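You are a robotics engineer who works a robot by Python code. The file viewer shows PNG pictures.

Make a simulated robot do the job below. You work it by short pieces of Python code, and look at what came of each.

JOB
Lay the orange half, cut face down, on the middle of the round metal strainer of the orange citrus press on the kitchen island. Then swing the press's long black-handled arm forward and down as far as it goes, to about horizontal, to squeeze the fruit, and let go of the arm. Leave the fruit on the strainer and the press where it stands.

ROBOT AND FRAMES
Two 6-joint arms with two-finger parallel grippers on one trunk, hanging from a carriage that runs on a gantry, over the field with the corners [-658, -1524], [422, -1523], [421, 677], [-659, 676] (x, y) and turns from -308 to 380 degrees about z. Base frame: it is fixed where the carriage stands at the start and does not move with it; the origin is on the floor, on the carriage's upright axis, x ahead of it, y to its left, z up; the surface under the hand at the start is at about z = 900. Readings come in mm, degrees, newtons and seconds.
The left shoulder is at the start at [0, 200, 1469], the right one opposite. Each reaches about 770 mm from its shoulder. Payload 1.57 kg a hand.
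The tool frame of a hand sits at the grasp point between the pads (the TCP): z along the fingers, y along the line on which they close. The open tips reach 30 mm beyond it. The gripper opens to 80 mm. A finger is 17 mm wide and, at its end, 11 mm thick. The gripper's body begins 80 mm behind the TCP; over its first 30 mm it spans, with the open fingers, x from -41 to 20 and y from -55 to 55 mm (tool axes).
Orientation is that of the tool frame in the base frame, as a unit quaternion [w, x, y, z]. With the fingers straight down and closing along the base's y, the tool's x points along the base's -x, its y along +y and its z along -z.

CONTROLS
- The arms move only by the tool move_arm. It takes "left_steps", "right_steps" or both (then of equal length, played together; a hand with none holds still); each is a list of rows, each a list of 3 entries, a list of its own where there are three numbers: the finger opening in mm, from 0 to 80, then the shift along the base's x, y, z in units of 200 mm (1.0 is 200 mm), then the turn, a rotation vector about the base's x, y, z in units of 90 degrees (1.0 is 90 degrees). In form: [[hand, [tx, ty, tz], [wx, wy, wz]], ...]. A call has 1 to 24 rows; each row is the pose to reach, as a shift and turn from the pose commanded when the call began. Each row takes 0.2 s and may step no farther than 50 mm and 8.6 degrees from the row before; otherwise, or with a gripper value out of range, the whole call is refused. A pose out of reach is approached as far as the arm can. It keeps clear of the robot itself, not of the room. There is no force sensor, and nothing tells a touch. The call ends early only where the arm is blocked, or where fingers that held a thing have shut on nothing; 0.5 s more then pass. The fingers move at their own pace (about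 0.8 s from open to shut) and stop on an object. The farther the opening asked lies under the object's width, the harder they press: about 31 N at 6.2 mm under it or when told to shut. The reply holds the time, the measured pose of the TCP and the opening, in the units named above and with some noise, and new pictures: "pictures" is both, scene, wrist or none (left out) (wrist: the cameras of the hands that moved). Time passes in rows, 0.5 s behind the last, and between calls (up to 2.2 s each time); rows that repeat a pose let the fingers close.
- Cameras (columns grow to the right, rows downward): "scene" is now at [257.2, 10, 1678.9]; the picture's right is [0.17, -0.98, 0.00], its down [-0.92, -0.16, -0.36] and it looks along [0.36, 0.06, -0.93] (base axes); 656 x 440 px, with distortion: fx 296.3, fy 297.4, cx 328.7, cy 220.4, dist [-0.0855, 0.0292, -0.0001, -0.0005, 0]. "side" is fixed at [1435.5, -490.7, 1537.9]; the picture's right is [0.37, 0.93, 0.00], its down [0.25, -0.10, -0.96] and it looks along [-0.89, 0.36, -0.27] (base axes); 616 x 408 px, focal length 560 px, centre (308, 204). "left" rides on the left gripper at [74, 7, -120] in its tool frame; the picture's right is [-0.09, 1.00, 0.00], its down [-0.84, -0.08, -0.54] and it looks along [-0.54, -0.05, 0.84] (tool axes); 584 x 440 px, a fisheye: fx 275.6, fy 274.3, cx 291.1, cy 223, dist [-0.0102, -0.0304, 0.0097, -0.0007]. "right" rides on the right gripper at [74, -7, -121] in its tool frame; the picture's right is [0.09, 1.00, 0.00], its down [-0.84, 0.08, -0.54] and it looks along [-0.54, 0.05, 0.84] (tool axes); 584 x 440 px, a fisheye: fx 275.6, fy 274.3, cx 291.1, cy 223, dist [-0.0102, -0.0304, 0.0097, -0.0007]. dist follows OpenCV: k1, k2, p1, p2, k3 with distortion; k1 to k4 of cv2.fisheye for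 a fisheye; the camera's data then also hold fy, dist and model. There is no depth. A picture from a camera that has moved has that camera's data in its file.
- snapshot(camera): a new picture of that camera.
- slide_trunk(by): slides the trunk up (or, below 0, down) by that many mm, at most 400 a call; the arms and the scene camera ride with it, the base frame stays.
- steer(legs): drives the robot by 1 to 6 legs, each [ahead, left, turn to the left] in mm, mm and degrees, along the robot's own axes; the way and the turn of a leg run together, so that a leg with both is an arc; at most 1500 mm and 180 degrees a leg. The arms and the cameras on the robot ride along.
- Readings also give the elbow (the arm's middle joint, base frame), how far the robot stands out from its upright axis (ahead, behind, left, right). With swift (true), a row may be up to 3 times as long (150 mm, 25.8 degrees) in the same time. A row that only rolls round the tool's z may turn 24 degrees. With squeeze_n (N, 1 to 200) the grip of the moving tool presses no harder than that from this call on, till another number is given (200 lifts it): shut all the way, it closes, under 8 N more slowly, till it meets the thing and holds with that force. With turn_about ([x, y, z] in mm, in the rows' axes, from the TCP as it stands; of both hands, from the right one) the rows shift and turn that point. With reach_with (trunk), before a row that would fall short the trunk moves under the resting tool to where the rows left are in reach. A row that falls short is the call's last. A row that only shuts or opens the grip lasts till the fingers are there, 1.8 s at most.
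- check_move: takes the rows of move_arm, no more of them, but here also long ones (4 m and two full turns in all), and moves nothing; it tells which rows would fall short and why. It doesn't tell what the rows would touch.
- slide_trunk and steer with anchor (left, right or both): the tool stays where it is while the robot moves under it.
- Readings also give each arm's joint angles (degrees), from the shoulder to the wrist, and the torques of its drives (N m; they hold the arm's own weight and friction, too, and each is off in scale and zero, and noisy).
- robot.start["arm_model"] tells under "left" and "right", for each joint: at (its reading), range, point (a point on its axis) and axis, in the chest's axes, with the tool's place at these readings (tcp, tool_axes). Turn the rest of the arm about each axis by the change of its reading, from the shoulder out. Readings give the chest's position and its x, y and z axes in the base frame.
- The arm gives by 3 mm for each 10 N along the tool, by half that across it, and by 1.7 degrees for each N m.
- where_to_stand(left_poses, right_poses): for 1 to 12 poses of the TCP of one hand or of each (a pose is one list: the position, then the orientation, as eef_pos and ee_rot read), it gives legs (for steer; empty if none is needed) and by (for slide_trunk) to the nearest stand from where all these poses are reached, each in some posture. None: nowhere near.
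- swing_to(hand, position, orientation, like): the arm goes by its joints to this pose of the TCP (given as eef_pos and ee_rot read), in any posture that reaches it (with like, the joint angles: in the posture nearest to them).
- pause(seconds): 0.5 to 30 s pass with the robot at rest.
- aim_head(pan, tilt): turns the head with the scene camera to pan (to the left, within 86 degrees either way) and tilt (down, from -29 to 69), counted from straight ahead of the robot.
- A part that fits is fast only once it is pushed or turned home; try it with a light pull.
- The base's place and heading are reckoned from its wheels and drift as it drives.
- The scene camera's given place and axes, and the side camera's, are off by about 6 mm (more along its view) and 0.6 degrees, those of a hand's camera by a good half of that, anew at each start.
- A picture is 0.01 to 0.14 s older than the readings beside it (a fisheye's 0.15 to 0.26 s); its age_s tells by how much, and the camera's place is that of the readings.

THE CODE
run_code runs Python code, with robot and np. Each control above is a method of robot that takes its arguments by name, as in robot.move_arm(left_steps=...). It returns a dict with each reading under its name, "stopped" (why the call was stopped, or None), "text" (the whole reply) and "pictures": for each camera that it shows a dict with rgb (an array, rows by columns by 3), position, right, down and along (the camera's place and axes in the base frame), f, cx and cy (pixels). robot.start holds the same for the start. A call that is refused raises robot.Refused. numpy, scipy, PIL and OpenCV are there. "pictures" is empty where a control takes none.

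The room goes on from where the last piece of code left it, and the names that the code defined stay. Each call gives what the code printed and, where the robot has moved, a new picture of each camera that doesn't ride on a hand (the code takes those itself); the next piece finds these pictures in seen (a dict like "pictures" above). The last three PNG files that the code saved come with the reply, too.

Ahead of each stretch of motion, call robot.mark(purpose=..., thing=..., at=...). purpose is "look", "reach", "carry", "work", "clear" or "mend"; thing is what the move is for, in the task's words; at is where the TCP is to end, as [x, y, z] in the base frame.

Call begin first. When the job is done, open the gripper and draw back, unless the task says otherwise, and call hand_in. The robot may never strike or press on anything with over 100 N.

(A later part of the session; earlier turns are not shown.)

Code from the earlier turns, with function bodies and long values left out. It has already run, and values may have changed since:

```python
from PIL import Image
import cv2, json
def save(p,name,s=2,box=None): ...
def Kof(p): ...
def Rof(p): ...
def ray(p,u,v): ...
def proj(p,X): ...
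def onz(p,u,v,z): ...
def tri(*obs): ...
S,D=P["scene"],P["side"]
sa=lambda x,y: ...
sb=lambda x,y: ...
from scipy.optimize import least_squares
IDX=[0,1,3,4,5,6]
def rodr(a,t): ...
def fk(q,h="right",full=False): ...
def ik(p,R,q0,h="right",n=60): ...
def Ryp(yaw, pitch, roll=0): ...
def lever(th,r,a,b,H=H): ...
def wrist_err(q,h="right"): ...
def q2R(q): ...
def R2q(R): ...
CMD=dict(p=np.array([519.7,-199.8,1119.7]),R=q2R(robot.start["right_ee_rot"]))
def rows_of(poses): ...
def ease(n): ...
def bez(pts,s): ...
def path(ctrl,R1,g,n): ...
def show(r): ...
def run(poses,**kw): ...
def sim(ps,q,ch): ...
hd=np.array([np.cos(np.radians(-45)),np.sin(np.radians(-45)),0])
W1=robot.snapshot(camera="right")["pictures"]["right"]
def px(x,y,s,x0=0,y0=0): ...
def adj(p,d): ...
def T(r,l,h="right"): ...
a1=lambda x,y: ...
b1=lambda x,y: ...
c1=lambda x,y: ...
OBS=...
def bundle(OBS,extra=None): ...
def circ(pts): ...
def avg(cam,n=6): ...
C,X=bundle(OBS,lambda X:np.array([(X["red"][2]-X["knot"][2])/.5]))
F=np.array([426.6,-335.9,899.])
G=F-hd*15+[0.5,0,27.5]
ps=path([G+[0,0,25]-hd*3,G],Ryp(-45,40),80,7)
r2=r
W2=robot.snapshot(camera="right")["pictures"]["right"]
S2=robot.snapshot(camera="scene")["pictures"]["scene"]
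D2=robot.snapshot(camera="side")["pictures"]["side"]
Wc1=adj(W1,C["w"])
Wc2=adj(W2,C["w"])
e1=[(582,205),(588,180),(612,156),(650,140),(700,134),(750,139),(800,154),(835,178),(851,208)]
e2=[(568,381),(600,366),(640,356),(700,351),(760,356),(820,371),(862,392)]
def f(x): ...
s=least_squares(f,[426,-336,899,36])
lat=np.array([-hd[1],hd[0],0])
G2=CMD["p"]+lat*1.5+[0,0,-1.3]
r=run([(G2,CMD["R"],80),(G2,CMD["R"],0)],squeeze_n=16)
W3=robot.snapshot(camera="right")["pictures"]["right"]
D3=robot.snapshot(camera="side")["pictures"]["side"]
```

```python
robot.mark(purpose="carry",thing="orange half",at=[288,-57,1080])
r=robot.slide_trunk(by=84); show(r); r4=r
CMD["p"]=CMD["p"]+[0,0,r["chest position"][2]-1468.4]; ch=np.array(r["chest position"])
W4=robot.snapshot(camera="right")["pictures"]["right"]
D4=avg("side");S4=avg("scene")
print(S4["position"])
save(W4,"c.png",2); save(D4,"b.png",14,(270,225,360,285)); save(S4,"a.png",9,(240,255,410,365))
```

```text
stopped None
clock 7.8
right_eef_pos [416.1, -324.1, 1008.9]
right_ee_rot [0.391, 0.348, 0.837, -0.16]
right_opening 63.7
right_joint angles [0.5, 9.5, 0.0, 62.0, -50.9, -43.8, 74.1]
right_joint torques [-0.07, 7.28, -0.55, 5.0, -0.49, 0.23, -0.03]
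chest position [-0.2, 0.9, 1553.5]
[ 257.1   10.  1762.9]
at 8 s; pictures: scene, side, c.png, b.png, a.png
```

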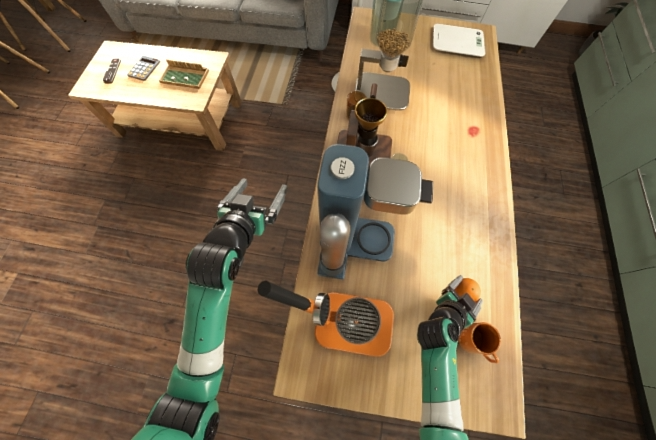

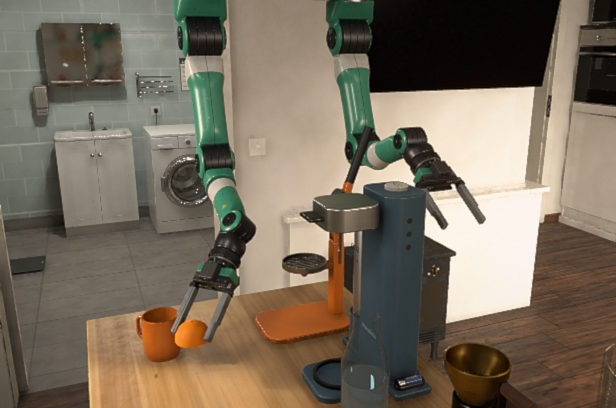

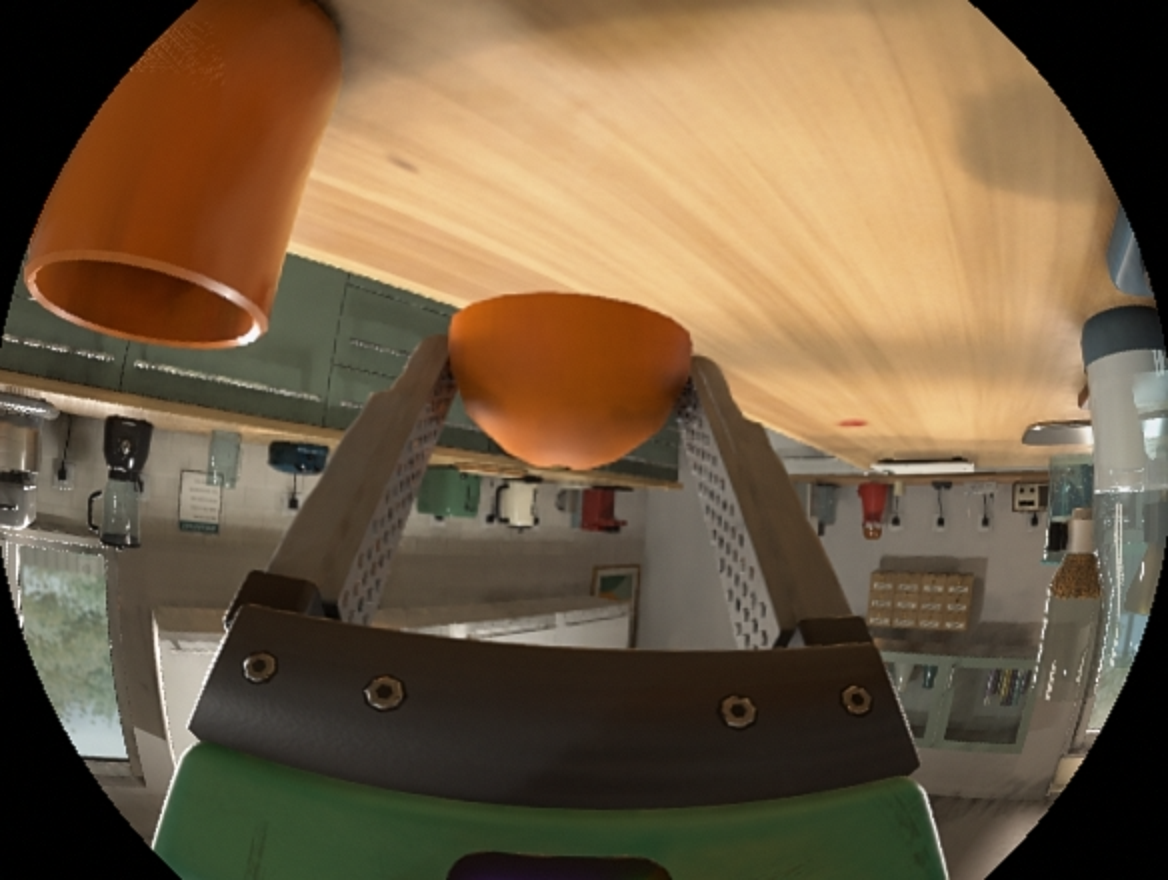

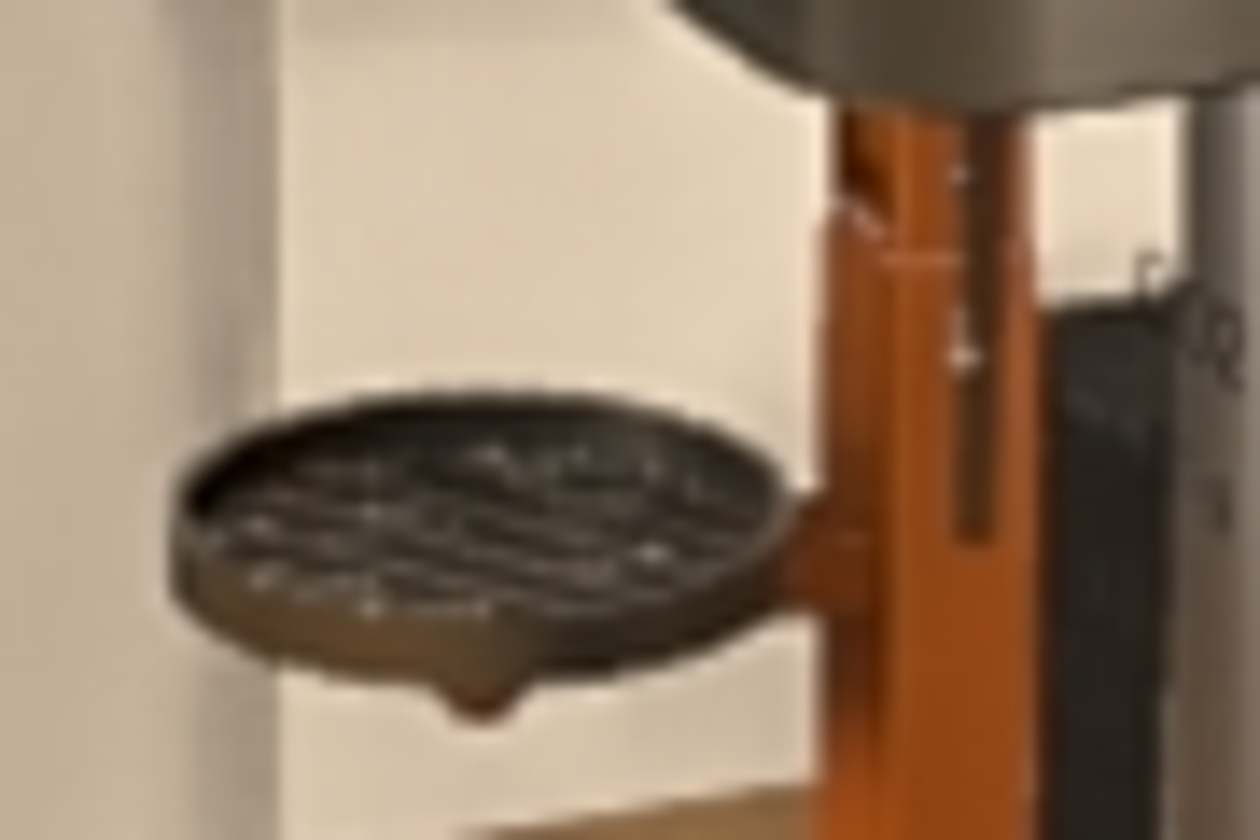

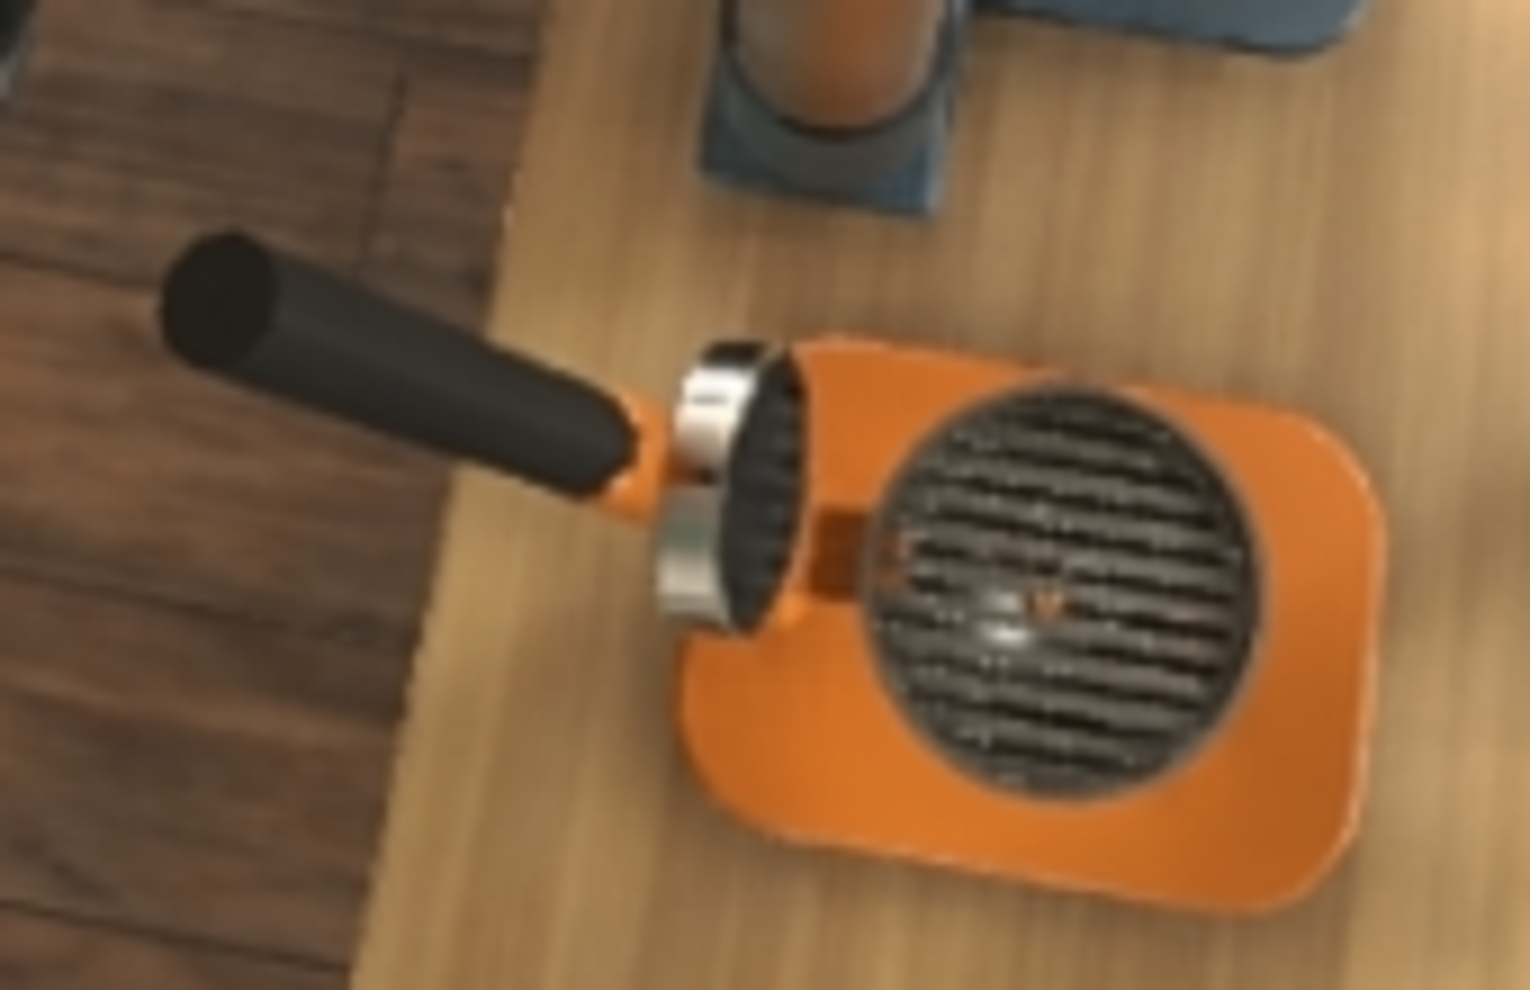

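```python
CMD["p"][2]=1009.2; ch=np.array([0,0,1552.5])
yw=15; h2=np.array([np.cos(np.radians(yw)),np.sin(np.radians(yw)),0]); l2=np.array([-h2[1],h2[0],0])
SC=np.array([303,-53.3,1050.])
hov=SC-h2*25+[0,0,60]
ps=path([[400,-290,1100],[330,-170,1118],hov],Ryp(yw,40),0,14)
q=np.array(r4["right_joint angles"])[IDX]
sim(ps,q,ch)
print(robot.check_move(right_steps=rows_of(ps))["text"])
```

```text
[ 417. -323. 1013.] [  0.6   8.5  64.7 -49.3 -44.1  71.2] 0.0 elbow [  78. -200. 1258.] wrist [ 293. -203. 1158.]
[ 414. -318. 1024.] [  0.7   5.9  70.9 -45.5 -44.7  65. ] 0.0 elbow [  64. -200. 1255.] wrist [ 285. -203. 1168.]
[ 409. -309. 1038.] [  0.7   2.4  79.  -40.4 -45.6  56.8] 0.0 elbow [  46. -200. 1251.] wrist [ 273. -203. 1183.]
[ 401. -295. 1055.] [  0.2  -1.6  87.8 -34.9 -46.8  48.1] 0.0 elbow [  25. -200. 1249.] wrist [ 257. -200. 1200.]
[ 391. -275. 1071.] [ -1.1  -5.8  96.2 -29.5 -48.   40. ] 0.0 elbow [   2. -200. 1248.] wrist [ 238. -195. 1216.]
[ 377. -250. 1085.] [ -3.3 -10.1 103.7 -25.1 -49.2  33.5] 0.0 elbow [ -20. -201. 1248.] wrist [ 216. -187. 1230.]
[ 361. -221. 1097.] [ -7.  -14.1 110.  -21.9 -50.1  29. ] 0.0 elbow [ -41. -205. 1251.] wrist [ 194. -176. 1241.]
[ 344. -189. 1105.] [-12.  -17.7 114.7 -20.4 -50.7  26.8] 0.0 elbow [ -59. -212. 1254.] wrist [ 173. -163. 1249.]
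[ 327. -156. 1109.] [-18.2 -20.5 117.8 -20.4 -51.   26.8] 0.0 elbow [ -71. -223. 1257.] wrist [ 154. -149. 1254.]
[ 311. -126. 1111.] [-24.9 -22.4 119.6 -21.4 -51.3  28.2] 0.0 elbow [ -77. -235. 1260.] wrist [ 139. -135. 1256.]
[ 298.  -99. 1112.] [-31.2 -23.3 120.2 -22.7 -51.6  30. ] 0.0 elbow [ -76. -246. 1261.] wrist [ 127. -123. 1256.]
[ 288.  -78. 1111.] [-36.1 -23.6 120.3 -23.8 -51.8  31.5] 0.0 elbow [ -73. -253. 1262.] wrist [ 119. -113. 1256.]
[ 281.  -65. 1110.] [-39.2 -23.6 120.1 -24.3 -51.9  32.3] 0.0 elbow [ -70. -257. 1262.] wrist [ 114. -107. 1255.]
[ 279.  -60. 1110.] [-40.3 -23.5 120.  -24.5 -52.   32.6] 0.0 elbow [ -69. -258. 1261.] wrist [ 112. -104. 1255.]
every row is in reach
at 8 s; pictures: scene, side
```

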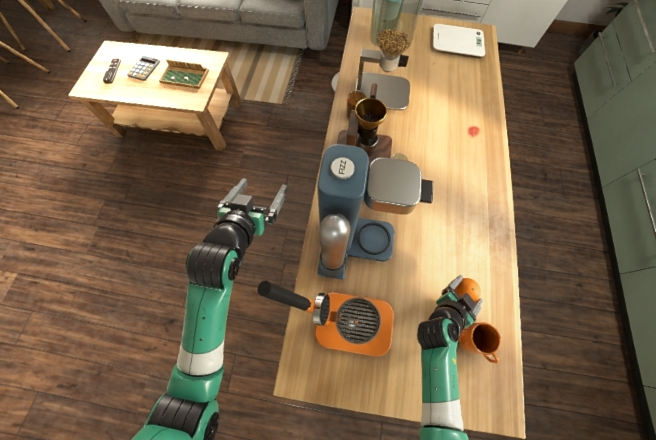

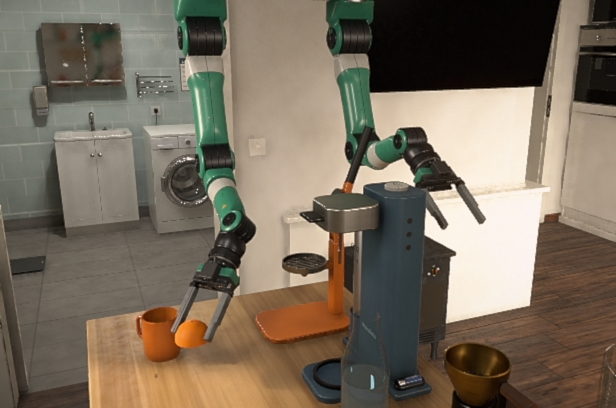

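```python
robot.mark(purpose="carry",thing="orange half",at=[288,-57,1078])
r=run(ps); r5=r
W5=avg("right",4);D5=avg("side",4);S5=avg("scene",4)
save(W5,"c.png",2.5); save(D5,"b.png",10,(250,180,370,285)); save(S5,"a.png",9,(260,265,410,385))
```

```text
stopped None
clock 11.2
right_eef_pos [278.8, -59.7, 1109.4]
right_ee_rot [0.418, -0.117, 0.899, 0.054]
right_opening 63.5
right_joint angles [-40.5, -23.4, 0.0, 119.9, -24.7, -52.3, 32.9]
right_joint torques [-0.62, 1.11, -0.6, 5.83, -0.4, 0.77, 0.05]
chest position [-0.1, 0.9, 1553.3]
cmd [ 278.9  -59.8 1110. ] rot err [-0.1  0.1 -0.2]
at 11 s; pictures: scene, side, c.png, b.png, a.png
```

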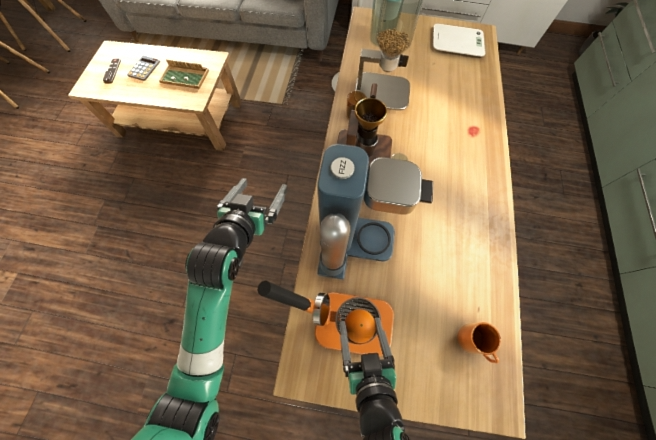

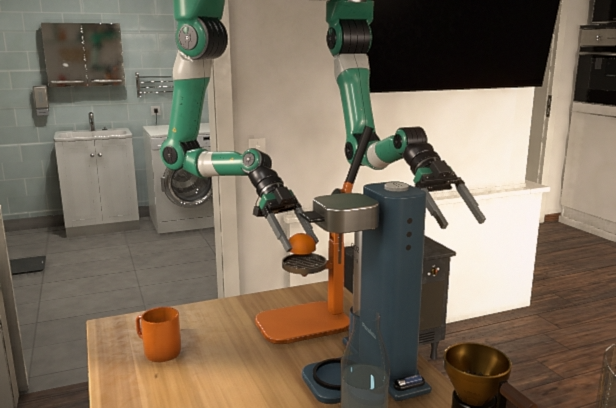

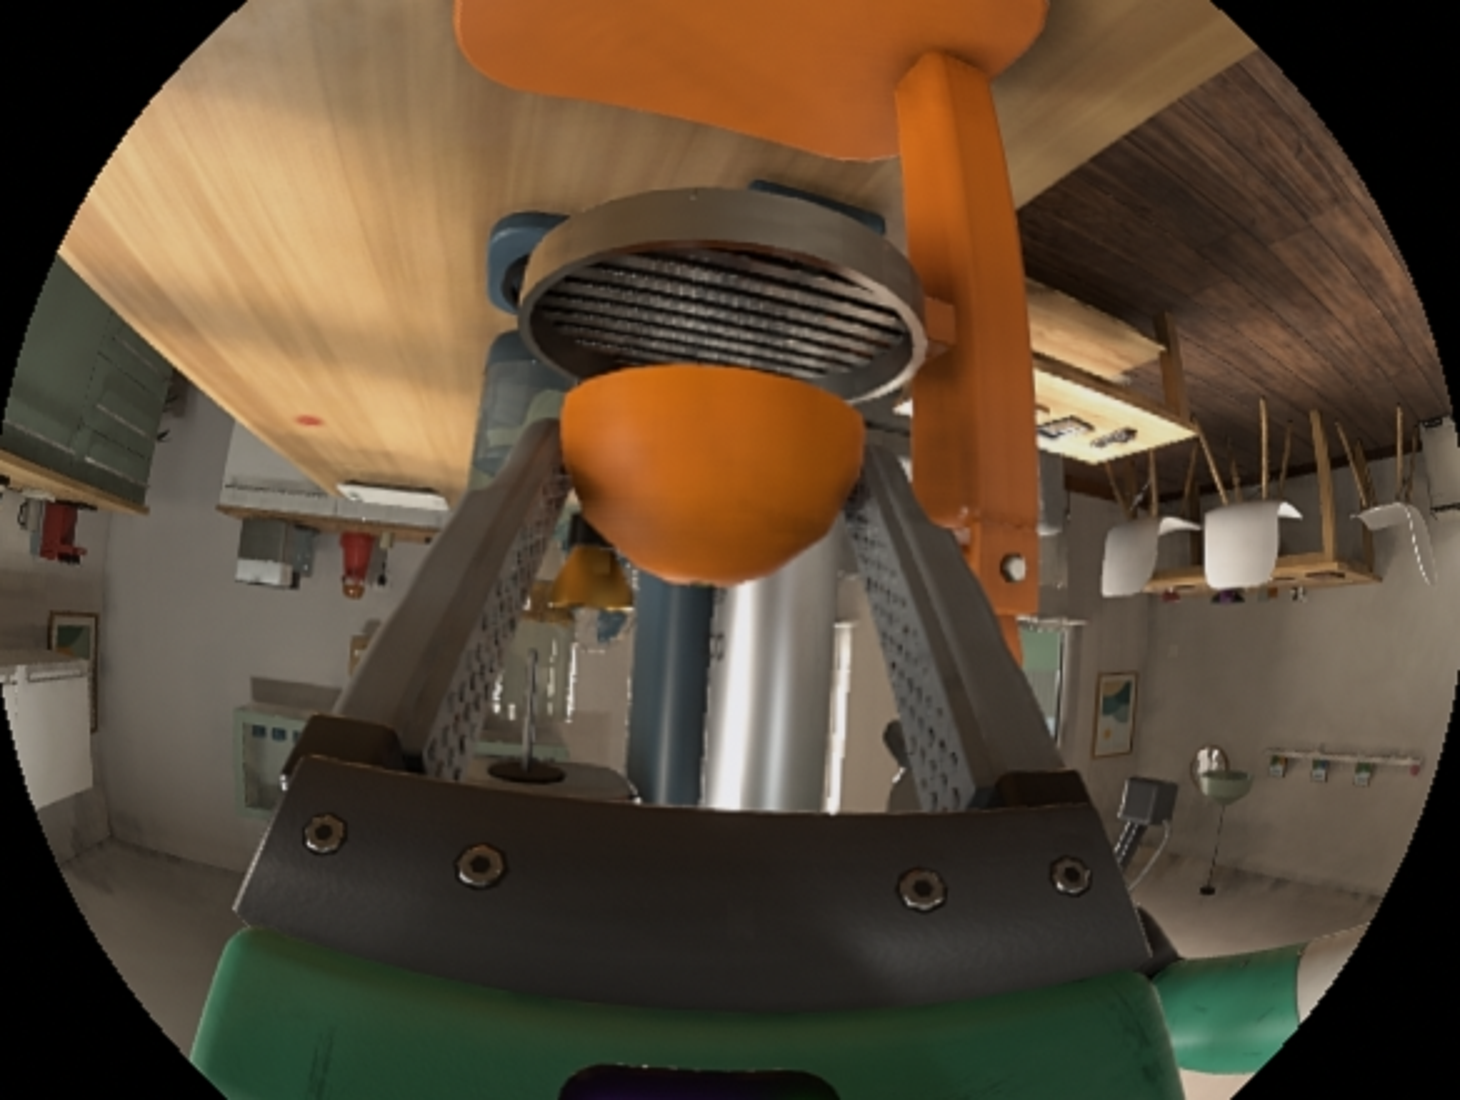

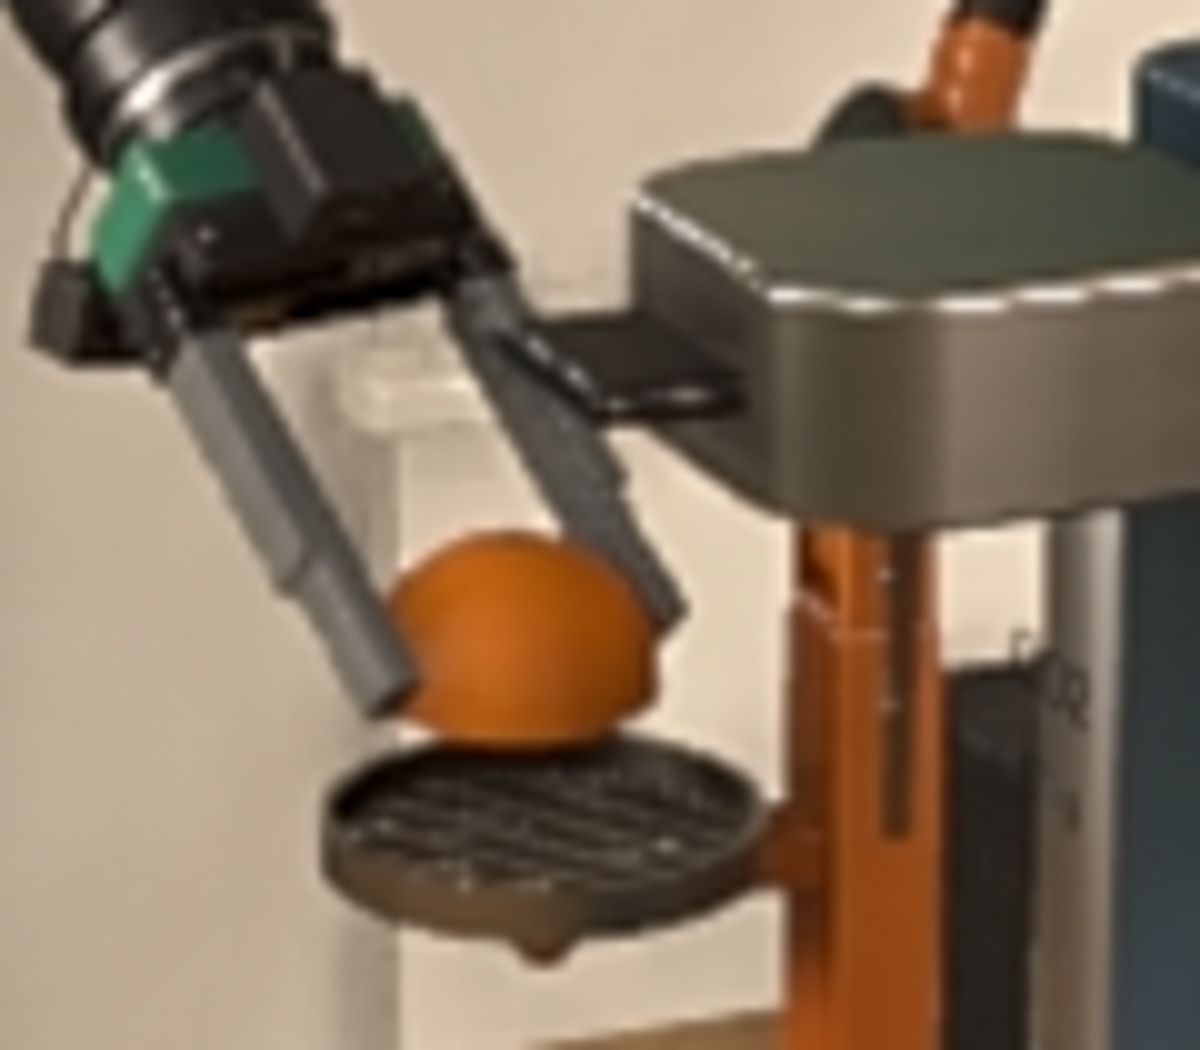

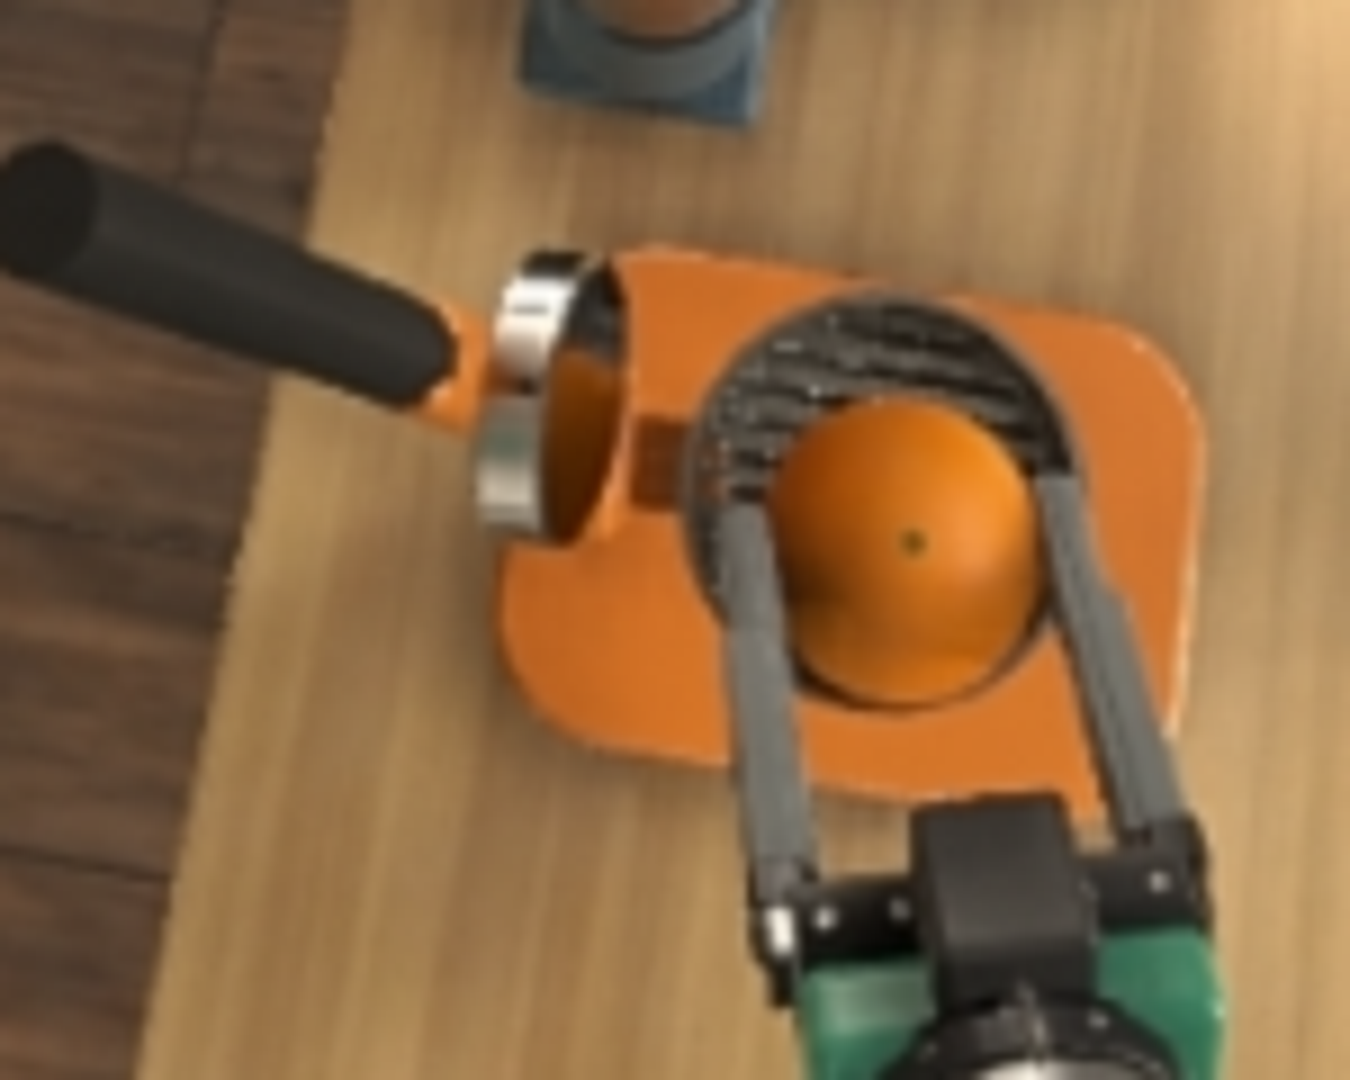

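```python
a5=lambda x,y:px(x,y,9,260,265); b5=lambda x,y:px(x,y,10,250,180); a4=lambda x,y:px(x,y,9,240,255); b4=lambda x,y:px(x,y,14,270,225)
OB=[o for o in OBS if not(isinstance(o[3],str) and o[3]=="rim")]
OB+=[("scene",S5,a5(745,503),T(r5,[-8.5,37,30]),.6),("scene",S5,a5(1056,472),T(r5,[-8.5,-37,30]),.6),
("side",D5,b5(392,697),T(r5,[0,-37,30]),.7),("side",D5,b5(665,615),T(r5,[0,37,30]),1.5),
("w",W5,c1(308,421),"red",.8),("w",W4,px(852,423,2),"red",.8),("w",W4,px(403,165,2),"knot",1.2),("scene",S4,(473,131),"red",.8),
("scene",S4,a4(220,302),"tip",.5),("w",W2,c1(708,573),"stem",1.0)]
RIM=[("w",W5,c1(*p),.6) for p in [(518,320),(528,290),(560,266),(620,247),(700,239),(780,246),(850,268),(905,301),(927,340),(915,375),(880,397),(535,355),(565,377)]]+\
 [("scene",S4,a4(*p),.3) for p in [(860,590),(1065,381),(1268,595),(1065,806),(920,443),(1210,445),(1210,745),(920,740)]]+\
 [("side",D4,b4(*p),.5) for p in [(172,520),(490,391),(793,500),(300,421),(680,413),(430,622)]]
names=sorted({o[3] for o in OB if isinstance(o[3],str)})
ci=dict(scene=0,side=1,w=2); sg=np.r_[[4,4,8,.4,.4,.4]*2,[2.5,2.5,4,.25,.25,.25]]
ang=np.linspace(0,2*np.pi,361)
def cdist(cam,uv,c):
    Pp=proj(cam,np.c_[c[0]+c[3]*np.cos(ang),c[1]+c[3]*np.sin(ang),0*ang+c[2]])
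    i=np.argmin(np.linalg.norm((Pp[:-1]+Pp[1:])/2-uv,axis=1)); t=Pp[i+1]-Pp[i]; t/=np.linalg.norm(t); d=uv-Pp[i]; return t[0]*d[1]-t[1]*d[0]
def f(x):
    Cc=x[:18].reshape(3,6);Xx=dict(zip(names,x[22:].reshape(-1,3)));out=[x[:18]/sg]
    for c,p,uv,pt,s in OB: out.append((proj(adj(p,Cc[ci[c]]),Xx[pt] if isinstance(pt,str) else pt)[0]-uv)/s)
    out.append([cdist(adj(p,Cc[ci[c]]),np.array(uv),x[18:22])/s for c,p,uv,s in RIM])
    out.append([(Xx["red"][2]-Xx["knot"][2])/.5])
    return np.concatenate(out)
s=least_squares(f,np.r_[C["scene"],C["side"],C["w"],303,-53,1056,54,np.ravel([X[n] for n in names])])
C=dict(zip(ci,s.x[:18].reshape(3,6)));X=dict(zip(names,s.x[22:].reshape(-1,3)));rim=s.x[18:22]
print(s.fun[18:]);print({k:np.round(v,2).tolist() for k,v in C.items()});print(X,"rim",rim)
Wc=adj(W5,C["w"]);Sc=adj(S5,C["scene"]);Dc=adj(D5,C["side"])
print("fruit stem",onz(Sc,*a5(913,541),1109.4+10),"TCP",r5["right_eef_pos"])
def onx(p,u,v,x):
    o,d=ray(p,u,v); return o+d*(x-o[0])/d[0]
for x in (284,287,290,293): print("pin",onx(Wc,*c1(1015,568),x))
print("col",onx(Dc,*b4(822,230),290),onx(Dc,*b4(888,260),320),onx(Dc,*b4(1040,255),320))
Sc4=adj(S4,C["scene"])
e=[onz(Sc4,*a4(*p),910) for p in [(840,335),(1280,406),(790,835),(1230,912),(1386,540),(1365,790)]];print(np.array(e))
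print(np.degrees(np.arctan2(*(e[0]-e[1])[:2])),np.degrees(np.arctan2(*(e[2]-e[3])[:2])))
# overlay floor candidates
im=cv2.resize(W5["rgb"],None,fx=5,fy=5,interpolation=cv2.INTER_CUBIC)
im=(255*(im/255.)**.65).astype(np.uint8)
for dz,col in ((-6,(255,0,0)),(-10,(0,255,0))):
    for u,v in proj(Wc,np.c_[rim[0]+(rim[3]-3)*np.cos(ang[::6]),rim[1]+(rim[3]-3)*np.sin(ang[::6]),0*ang[::6]+rim[2]+dz]): cv2.circle(im,(int(u*5+2),int(v*5+2)),2,col,-1)
Image.fromarray(im[300:1400,950:2200]).save("c.png")
```

```text
[ 0.9 -0.1  0.  -0.5  0.9 -0.2  1.3 -0.3 -0.4 -0.   0.9  0.9  0.   0.3 -0.8 -0.1  1.8  1.5 -0.1  0.9 -1.2  0.  -1.1  0.1  0.8  0.1  1.   0.7  0.6  0.5 -0.2
  1.4  1.1  0.9  0.5  1.2 -0.1  1.2 -0.2  0.2 -0.3  0.1 -0.6 -0.5 -0.9  0.3 -0.2 -0.1 -0.2 -0.1  0.6  2.4  0.5  1.4  0.5 -1.1 -0.3 -1.3  1.2  1.7 -0.2  1.8
 -0.6  0.3 -0.4 -0.7 -0.4 -2.   0.1 -0.1  0.1 -0.3 -0.8 -0.2 -0.1  1.   0.5 -0.8 -0.7  0.1 -0.1  0.9  0.2  0.7  0.5 -0.1  0.3 -0.2 -0.3 -0.4 -0.3 -1.3  0.6
 -0.5 -0.3 -0.2 -0.5 -0.6 -1.6 -0.2  0.8 -0.3]
{'scene': [-3.36, -2.44, 5.28, -0.05, -0.7, -0.31], 'side': [-1.47, 5.23, 7.29, -0.06, 0.21, -0.14], 'w': [3.37, 2.24, 5.2, 0.26, -0.12, -0.06]}
{'button': array([ 553.1,   33. , 1285.1]), 'knot': array([ 398.1, -410. ,  898.6]), 'mug': array([ 313.6, -382.9,  988.2]), 'red': array([1026.9, -403.6,  898.5]), 'stem': array([ 426.1, -335.3,  934.7]), 'tip': array([ 305.6,  105.7, 1356.9])} rim [ 304.   -52.4 1059.    51.7]
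fruit stem [ 292.   -54.4 1119.4] TCP [278.8, -59.7, 1109.4]
pin [ 284.    25.3 1109.1]
pin [ 287.    28.  1108.6]
pin [ 290.    30.7 1108.1]
pin [ 293.    33.4 1107.5]
col [ 290.    14.5 1092.1] [ 320.    13.1 1096.8] [ 320.    40.7 1094. ]
[[ 377.7   13.3  910. ]
 [ 378.1 -126.   910. ]
 [ 230.2    4.5  910. ]
 [ 229.5 -127.3  910. ]
 [ 342.9 -162.9  910. ]
 [ 269.6 -163.6  910. ]]
-0.16973833548238798 0.2933445834920114
at 11 s; pictures: c.png
```

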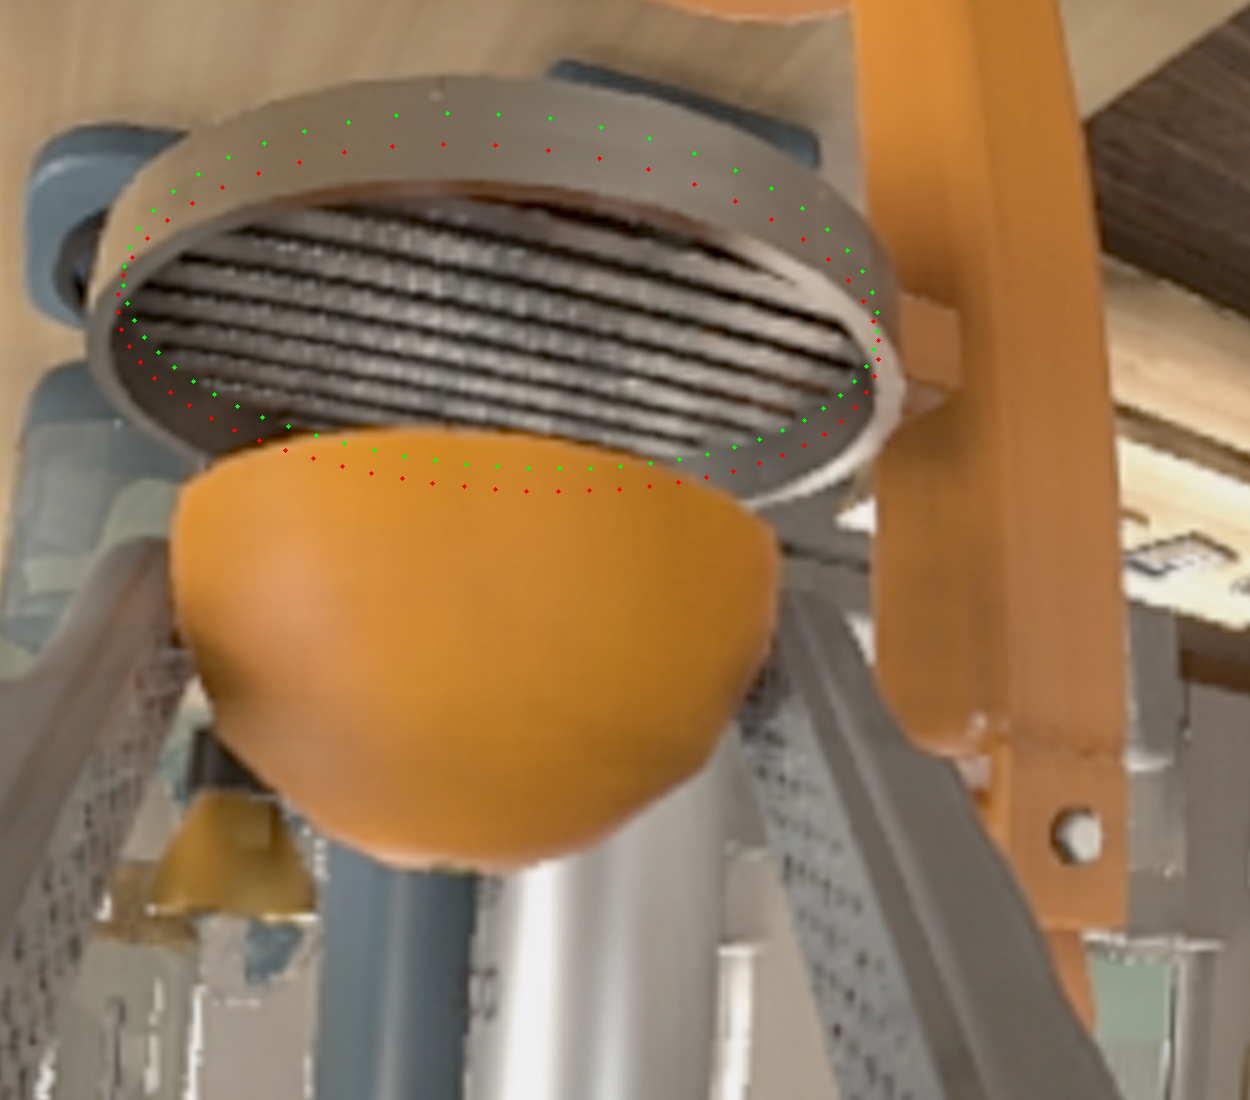

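```python
PL=np.array([290.2,-56.4,1076.8])
ps=path([PL+[0,0,28],PL+[0,0,20],PL],CMD["R"],0,7)
robot.mark(purpose="carry",thing="orange half",at=PL.tolist())
r=run(ps); r6=r
W6=avg("right",3);D6=avg("side",3);S6=avg("scene",3)
save(W6,"c.png",2.5); save(D6,"b.png",10,(250,180,370,285)); save(S6,"a.png",9,(260,265,410,385))
```

```text
stopped None
clock 12.9
right_eef_pos [290.7, -56.2, 1077.9]
right_ee_rot [0.418, -0.117, 0.899, 0.054]
right_opening 63.5
right_joint angles [-38.7, -20.8, 0.0, 110.2, -25.9, -45.1, 34.8]
right_joint torques [-0.53, 2.37, -0.51, 5.12, -0.39, 0.93, 0.06]
chest position [-0.1, 0.9, 1553.3]
cmd [ 290.2  -56.4 1076.8] rot err [-0.1  0.1 -0.2]
at 13 s; pictures: scene, side, c.png, b.png, a.png
```

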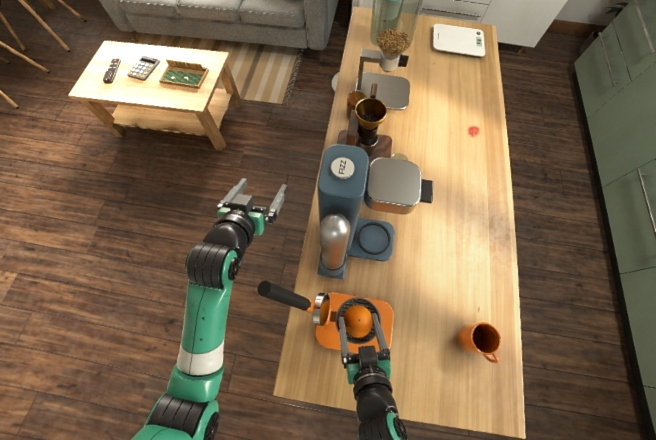

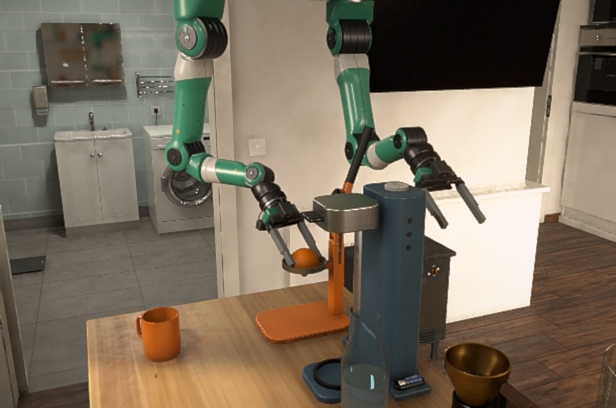

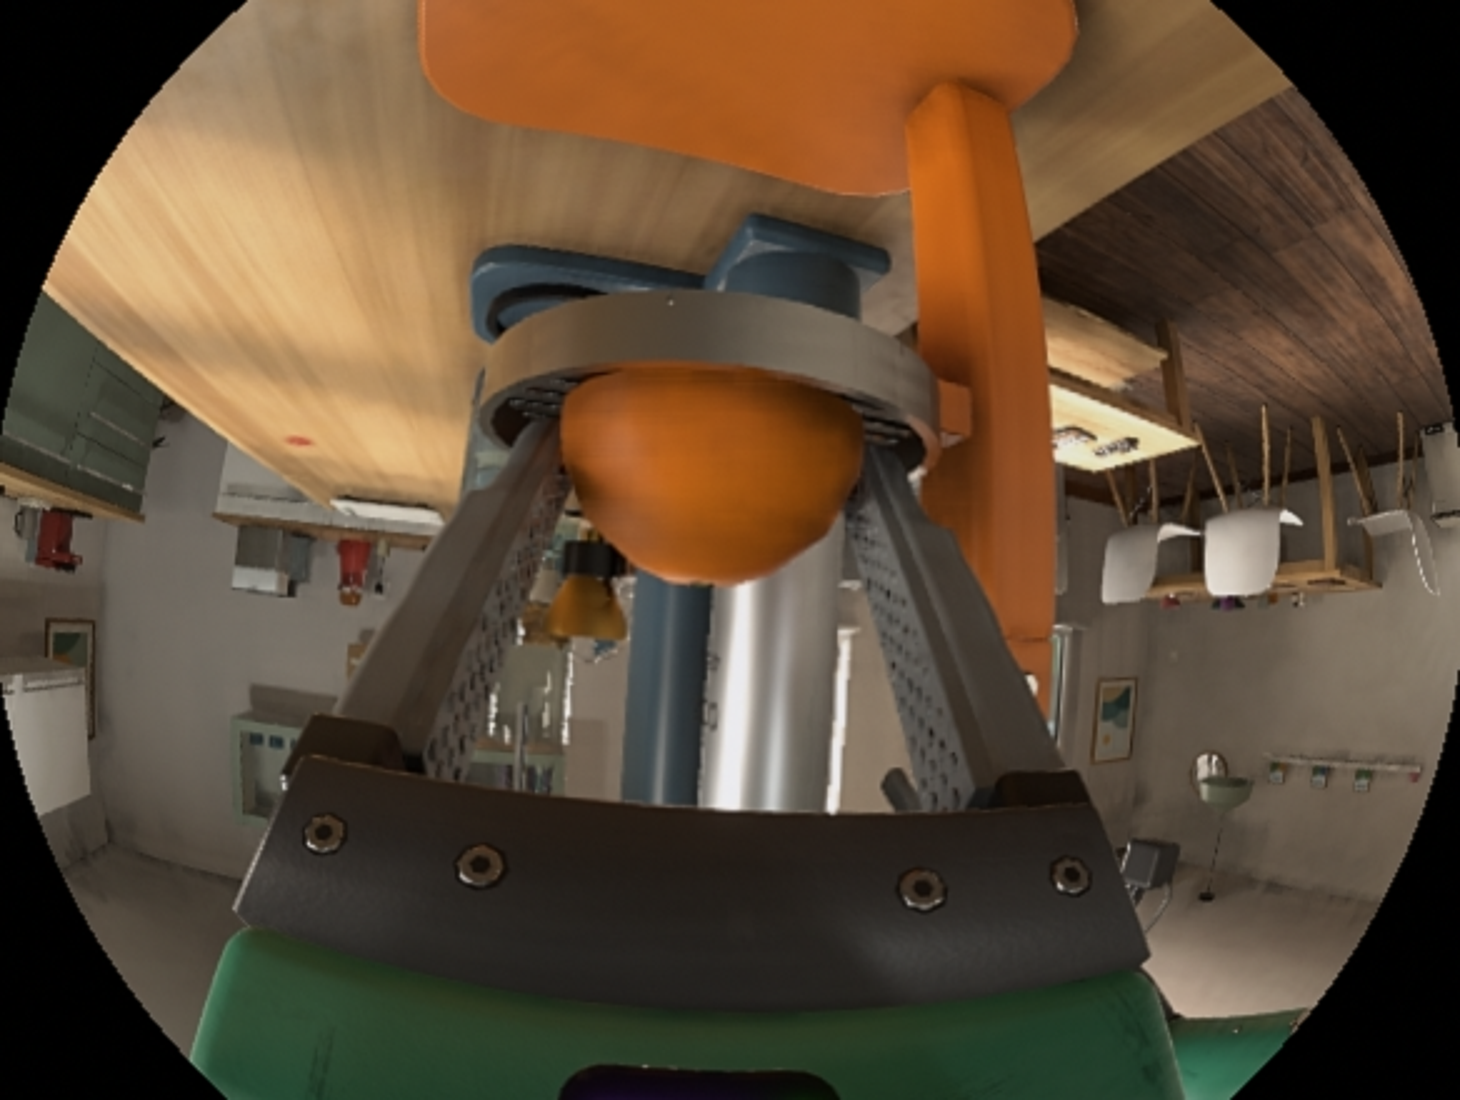

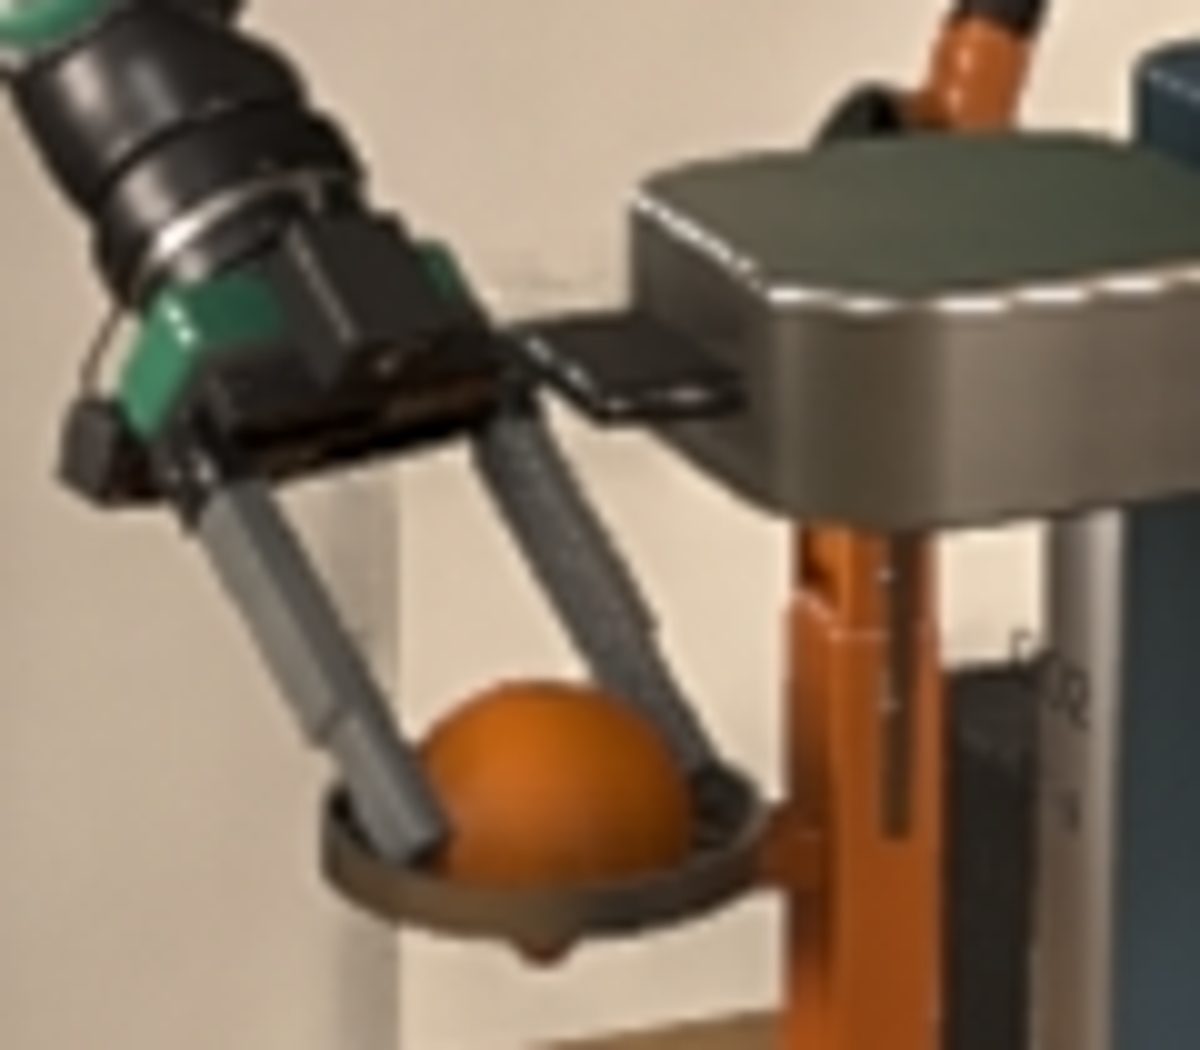

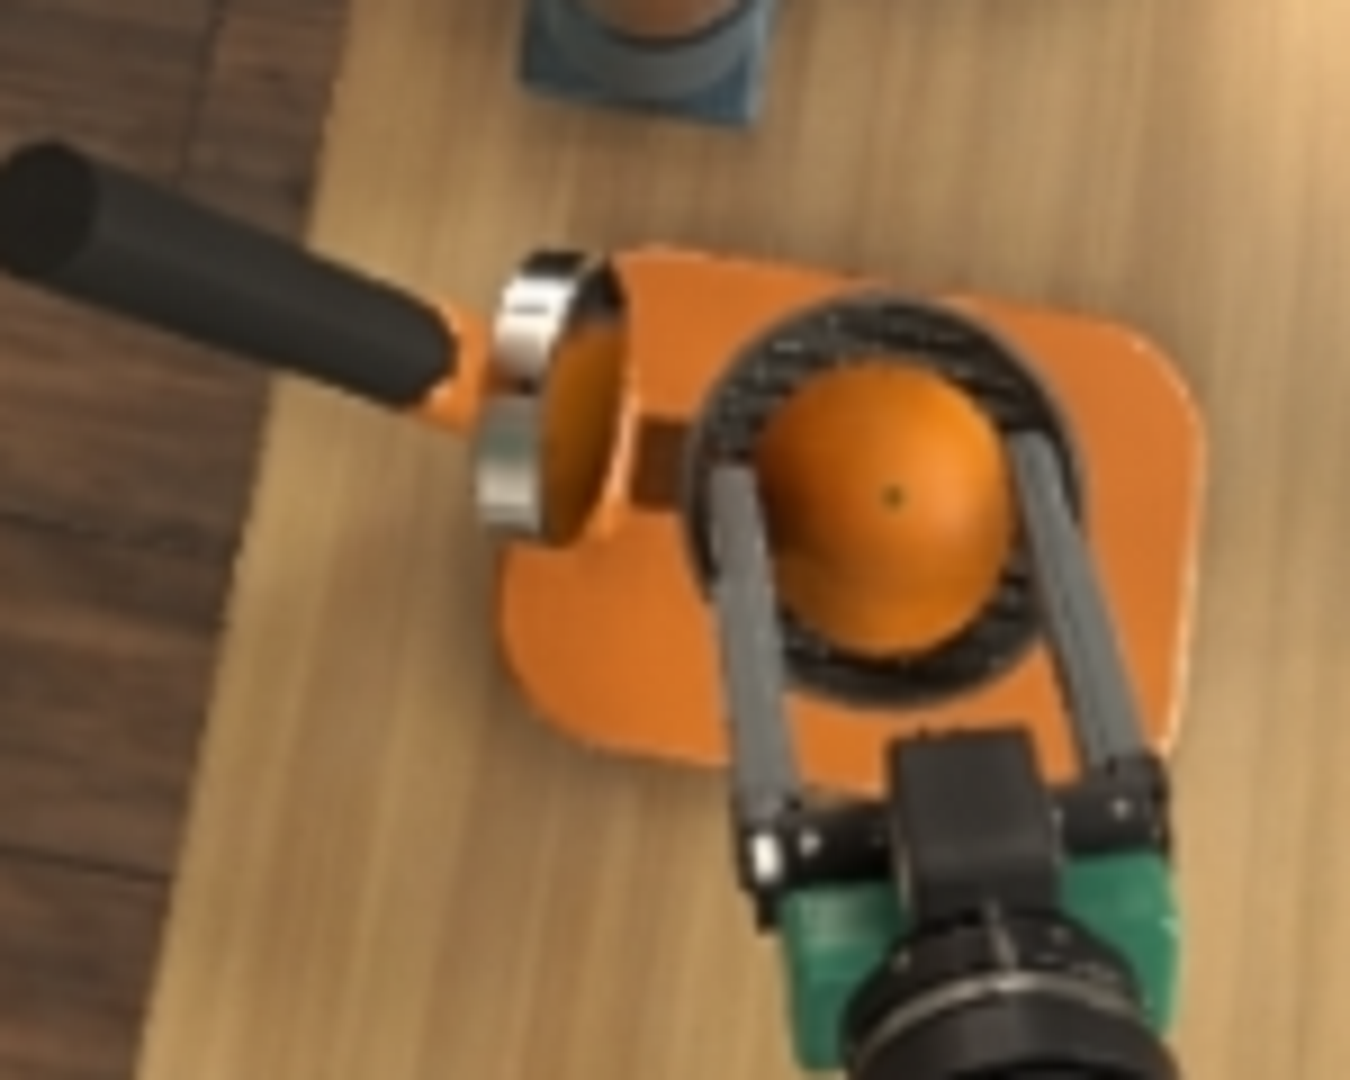

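```python
Wc6=adj(W6,C["w"])
print("pin",tri((Wc,*c1(1015,568)),(Wc6,*c1(1028,687))))
Dc0=adj(D,C["side"]);Sc0=adj(S,C["scene"])
b0=lambda x,y:px(x,y,7,270,115); a0=lambda x,y:px(x,y,8,235,255)
for nm,p in dict(tipL=(669,77),tipR=(723,96),lowL=(533,463),lowR=(587,478),orL=(510,520),orR=(578,535)).items(): print(nm,onx(Dc0,*b0(*p),304.5))
print("dia",np.linalg.norm(onz(Sc0,*a0(130,97),1357)-onz(Sc0,*a0(100,247),1357)))
for z,pp in ((1357,[(130,97),(100,247)]),(1235,[(552,300),(522,403)]),(1195,[(730,247),(695,548)])): print([onz(Sc0,*a0(*p),z) for p in pp])
H=np.array([304.5,27.5,1108.7])
# handle axis
HT=np.array([305,105.7,1356.9]);HL=np.array([305,57.5,1234])
hdir=(HT-HL)/np.linalg.norm(HT-HL);print(np.degrees(np.arctan2(hdir[1],hdir[2])))
save(D6,"b.png",12,(320,115,400,215))
```

```text
pin (array([ 295.9,   35.8, 1107.1]), [0.2, 0.2])
tipL [ 304.5   96.9 1360.6]
tipR [ 304.5  116.7 1353.4]
lowL [ 304.5   50.6 1237.4]
lowR [ 304.5   70.3 1230.5]
orL [ 304.5   42.6 1219. ]
orR [ 304.5   67.4 1211.5]
dia 20.438936870050245
[array([ 316.1,  106.2, 1357. ]), array([ 295.7,  105.1, 1357. ])]
[array([ 313.9,   55.8, 1235. ]), array([ 295. ,   57.7, 1235. ])]
[array([ 335. ,   26.4, 1195. ]), array([ 276.8,   23.4, 1195. ])]
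21.414554003958116
at 13 s; pictures: b.png
```

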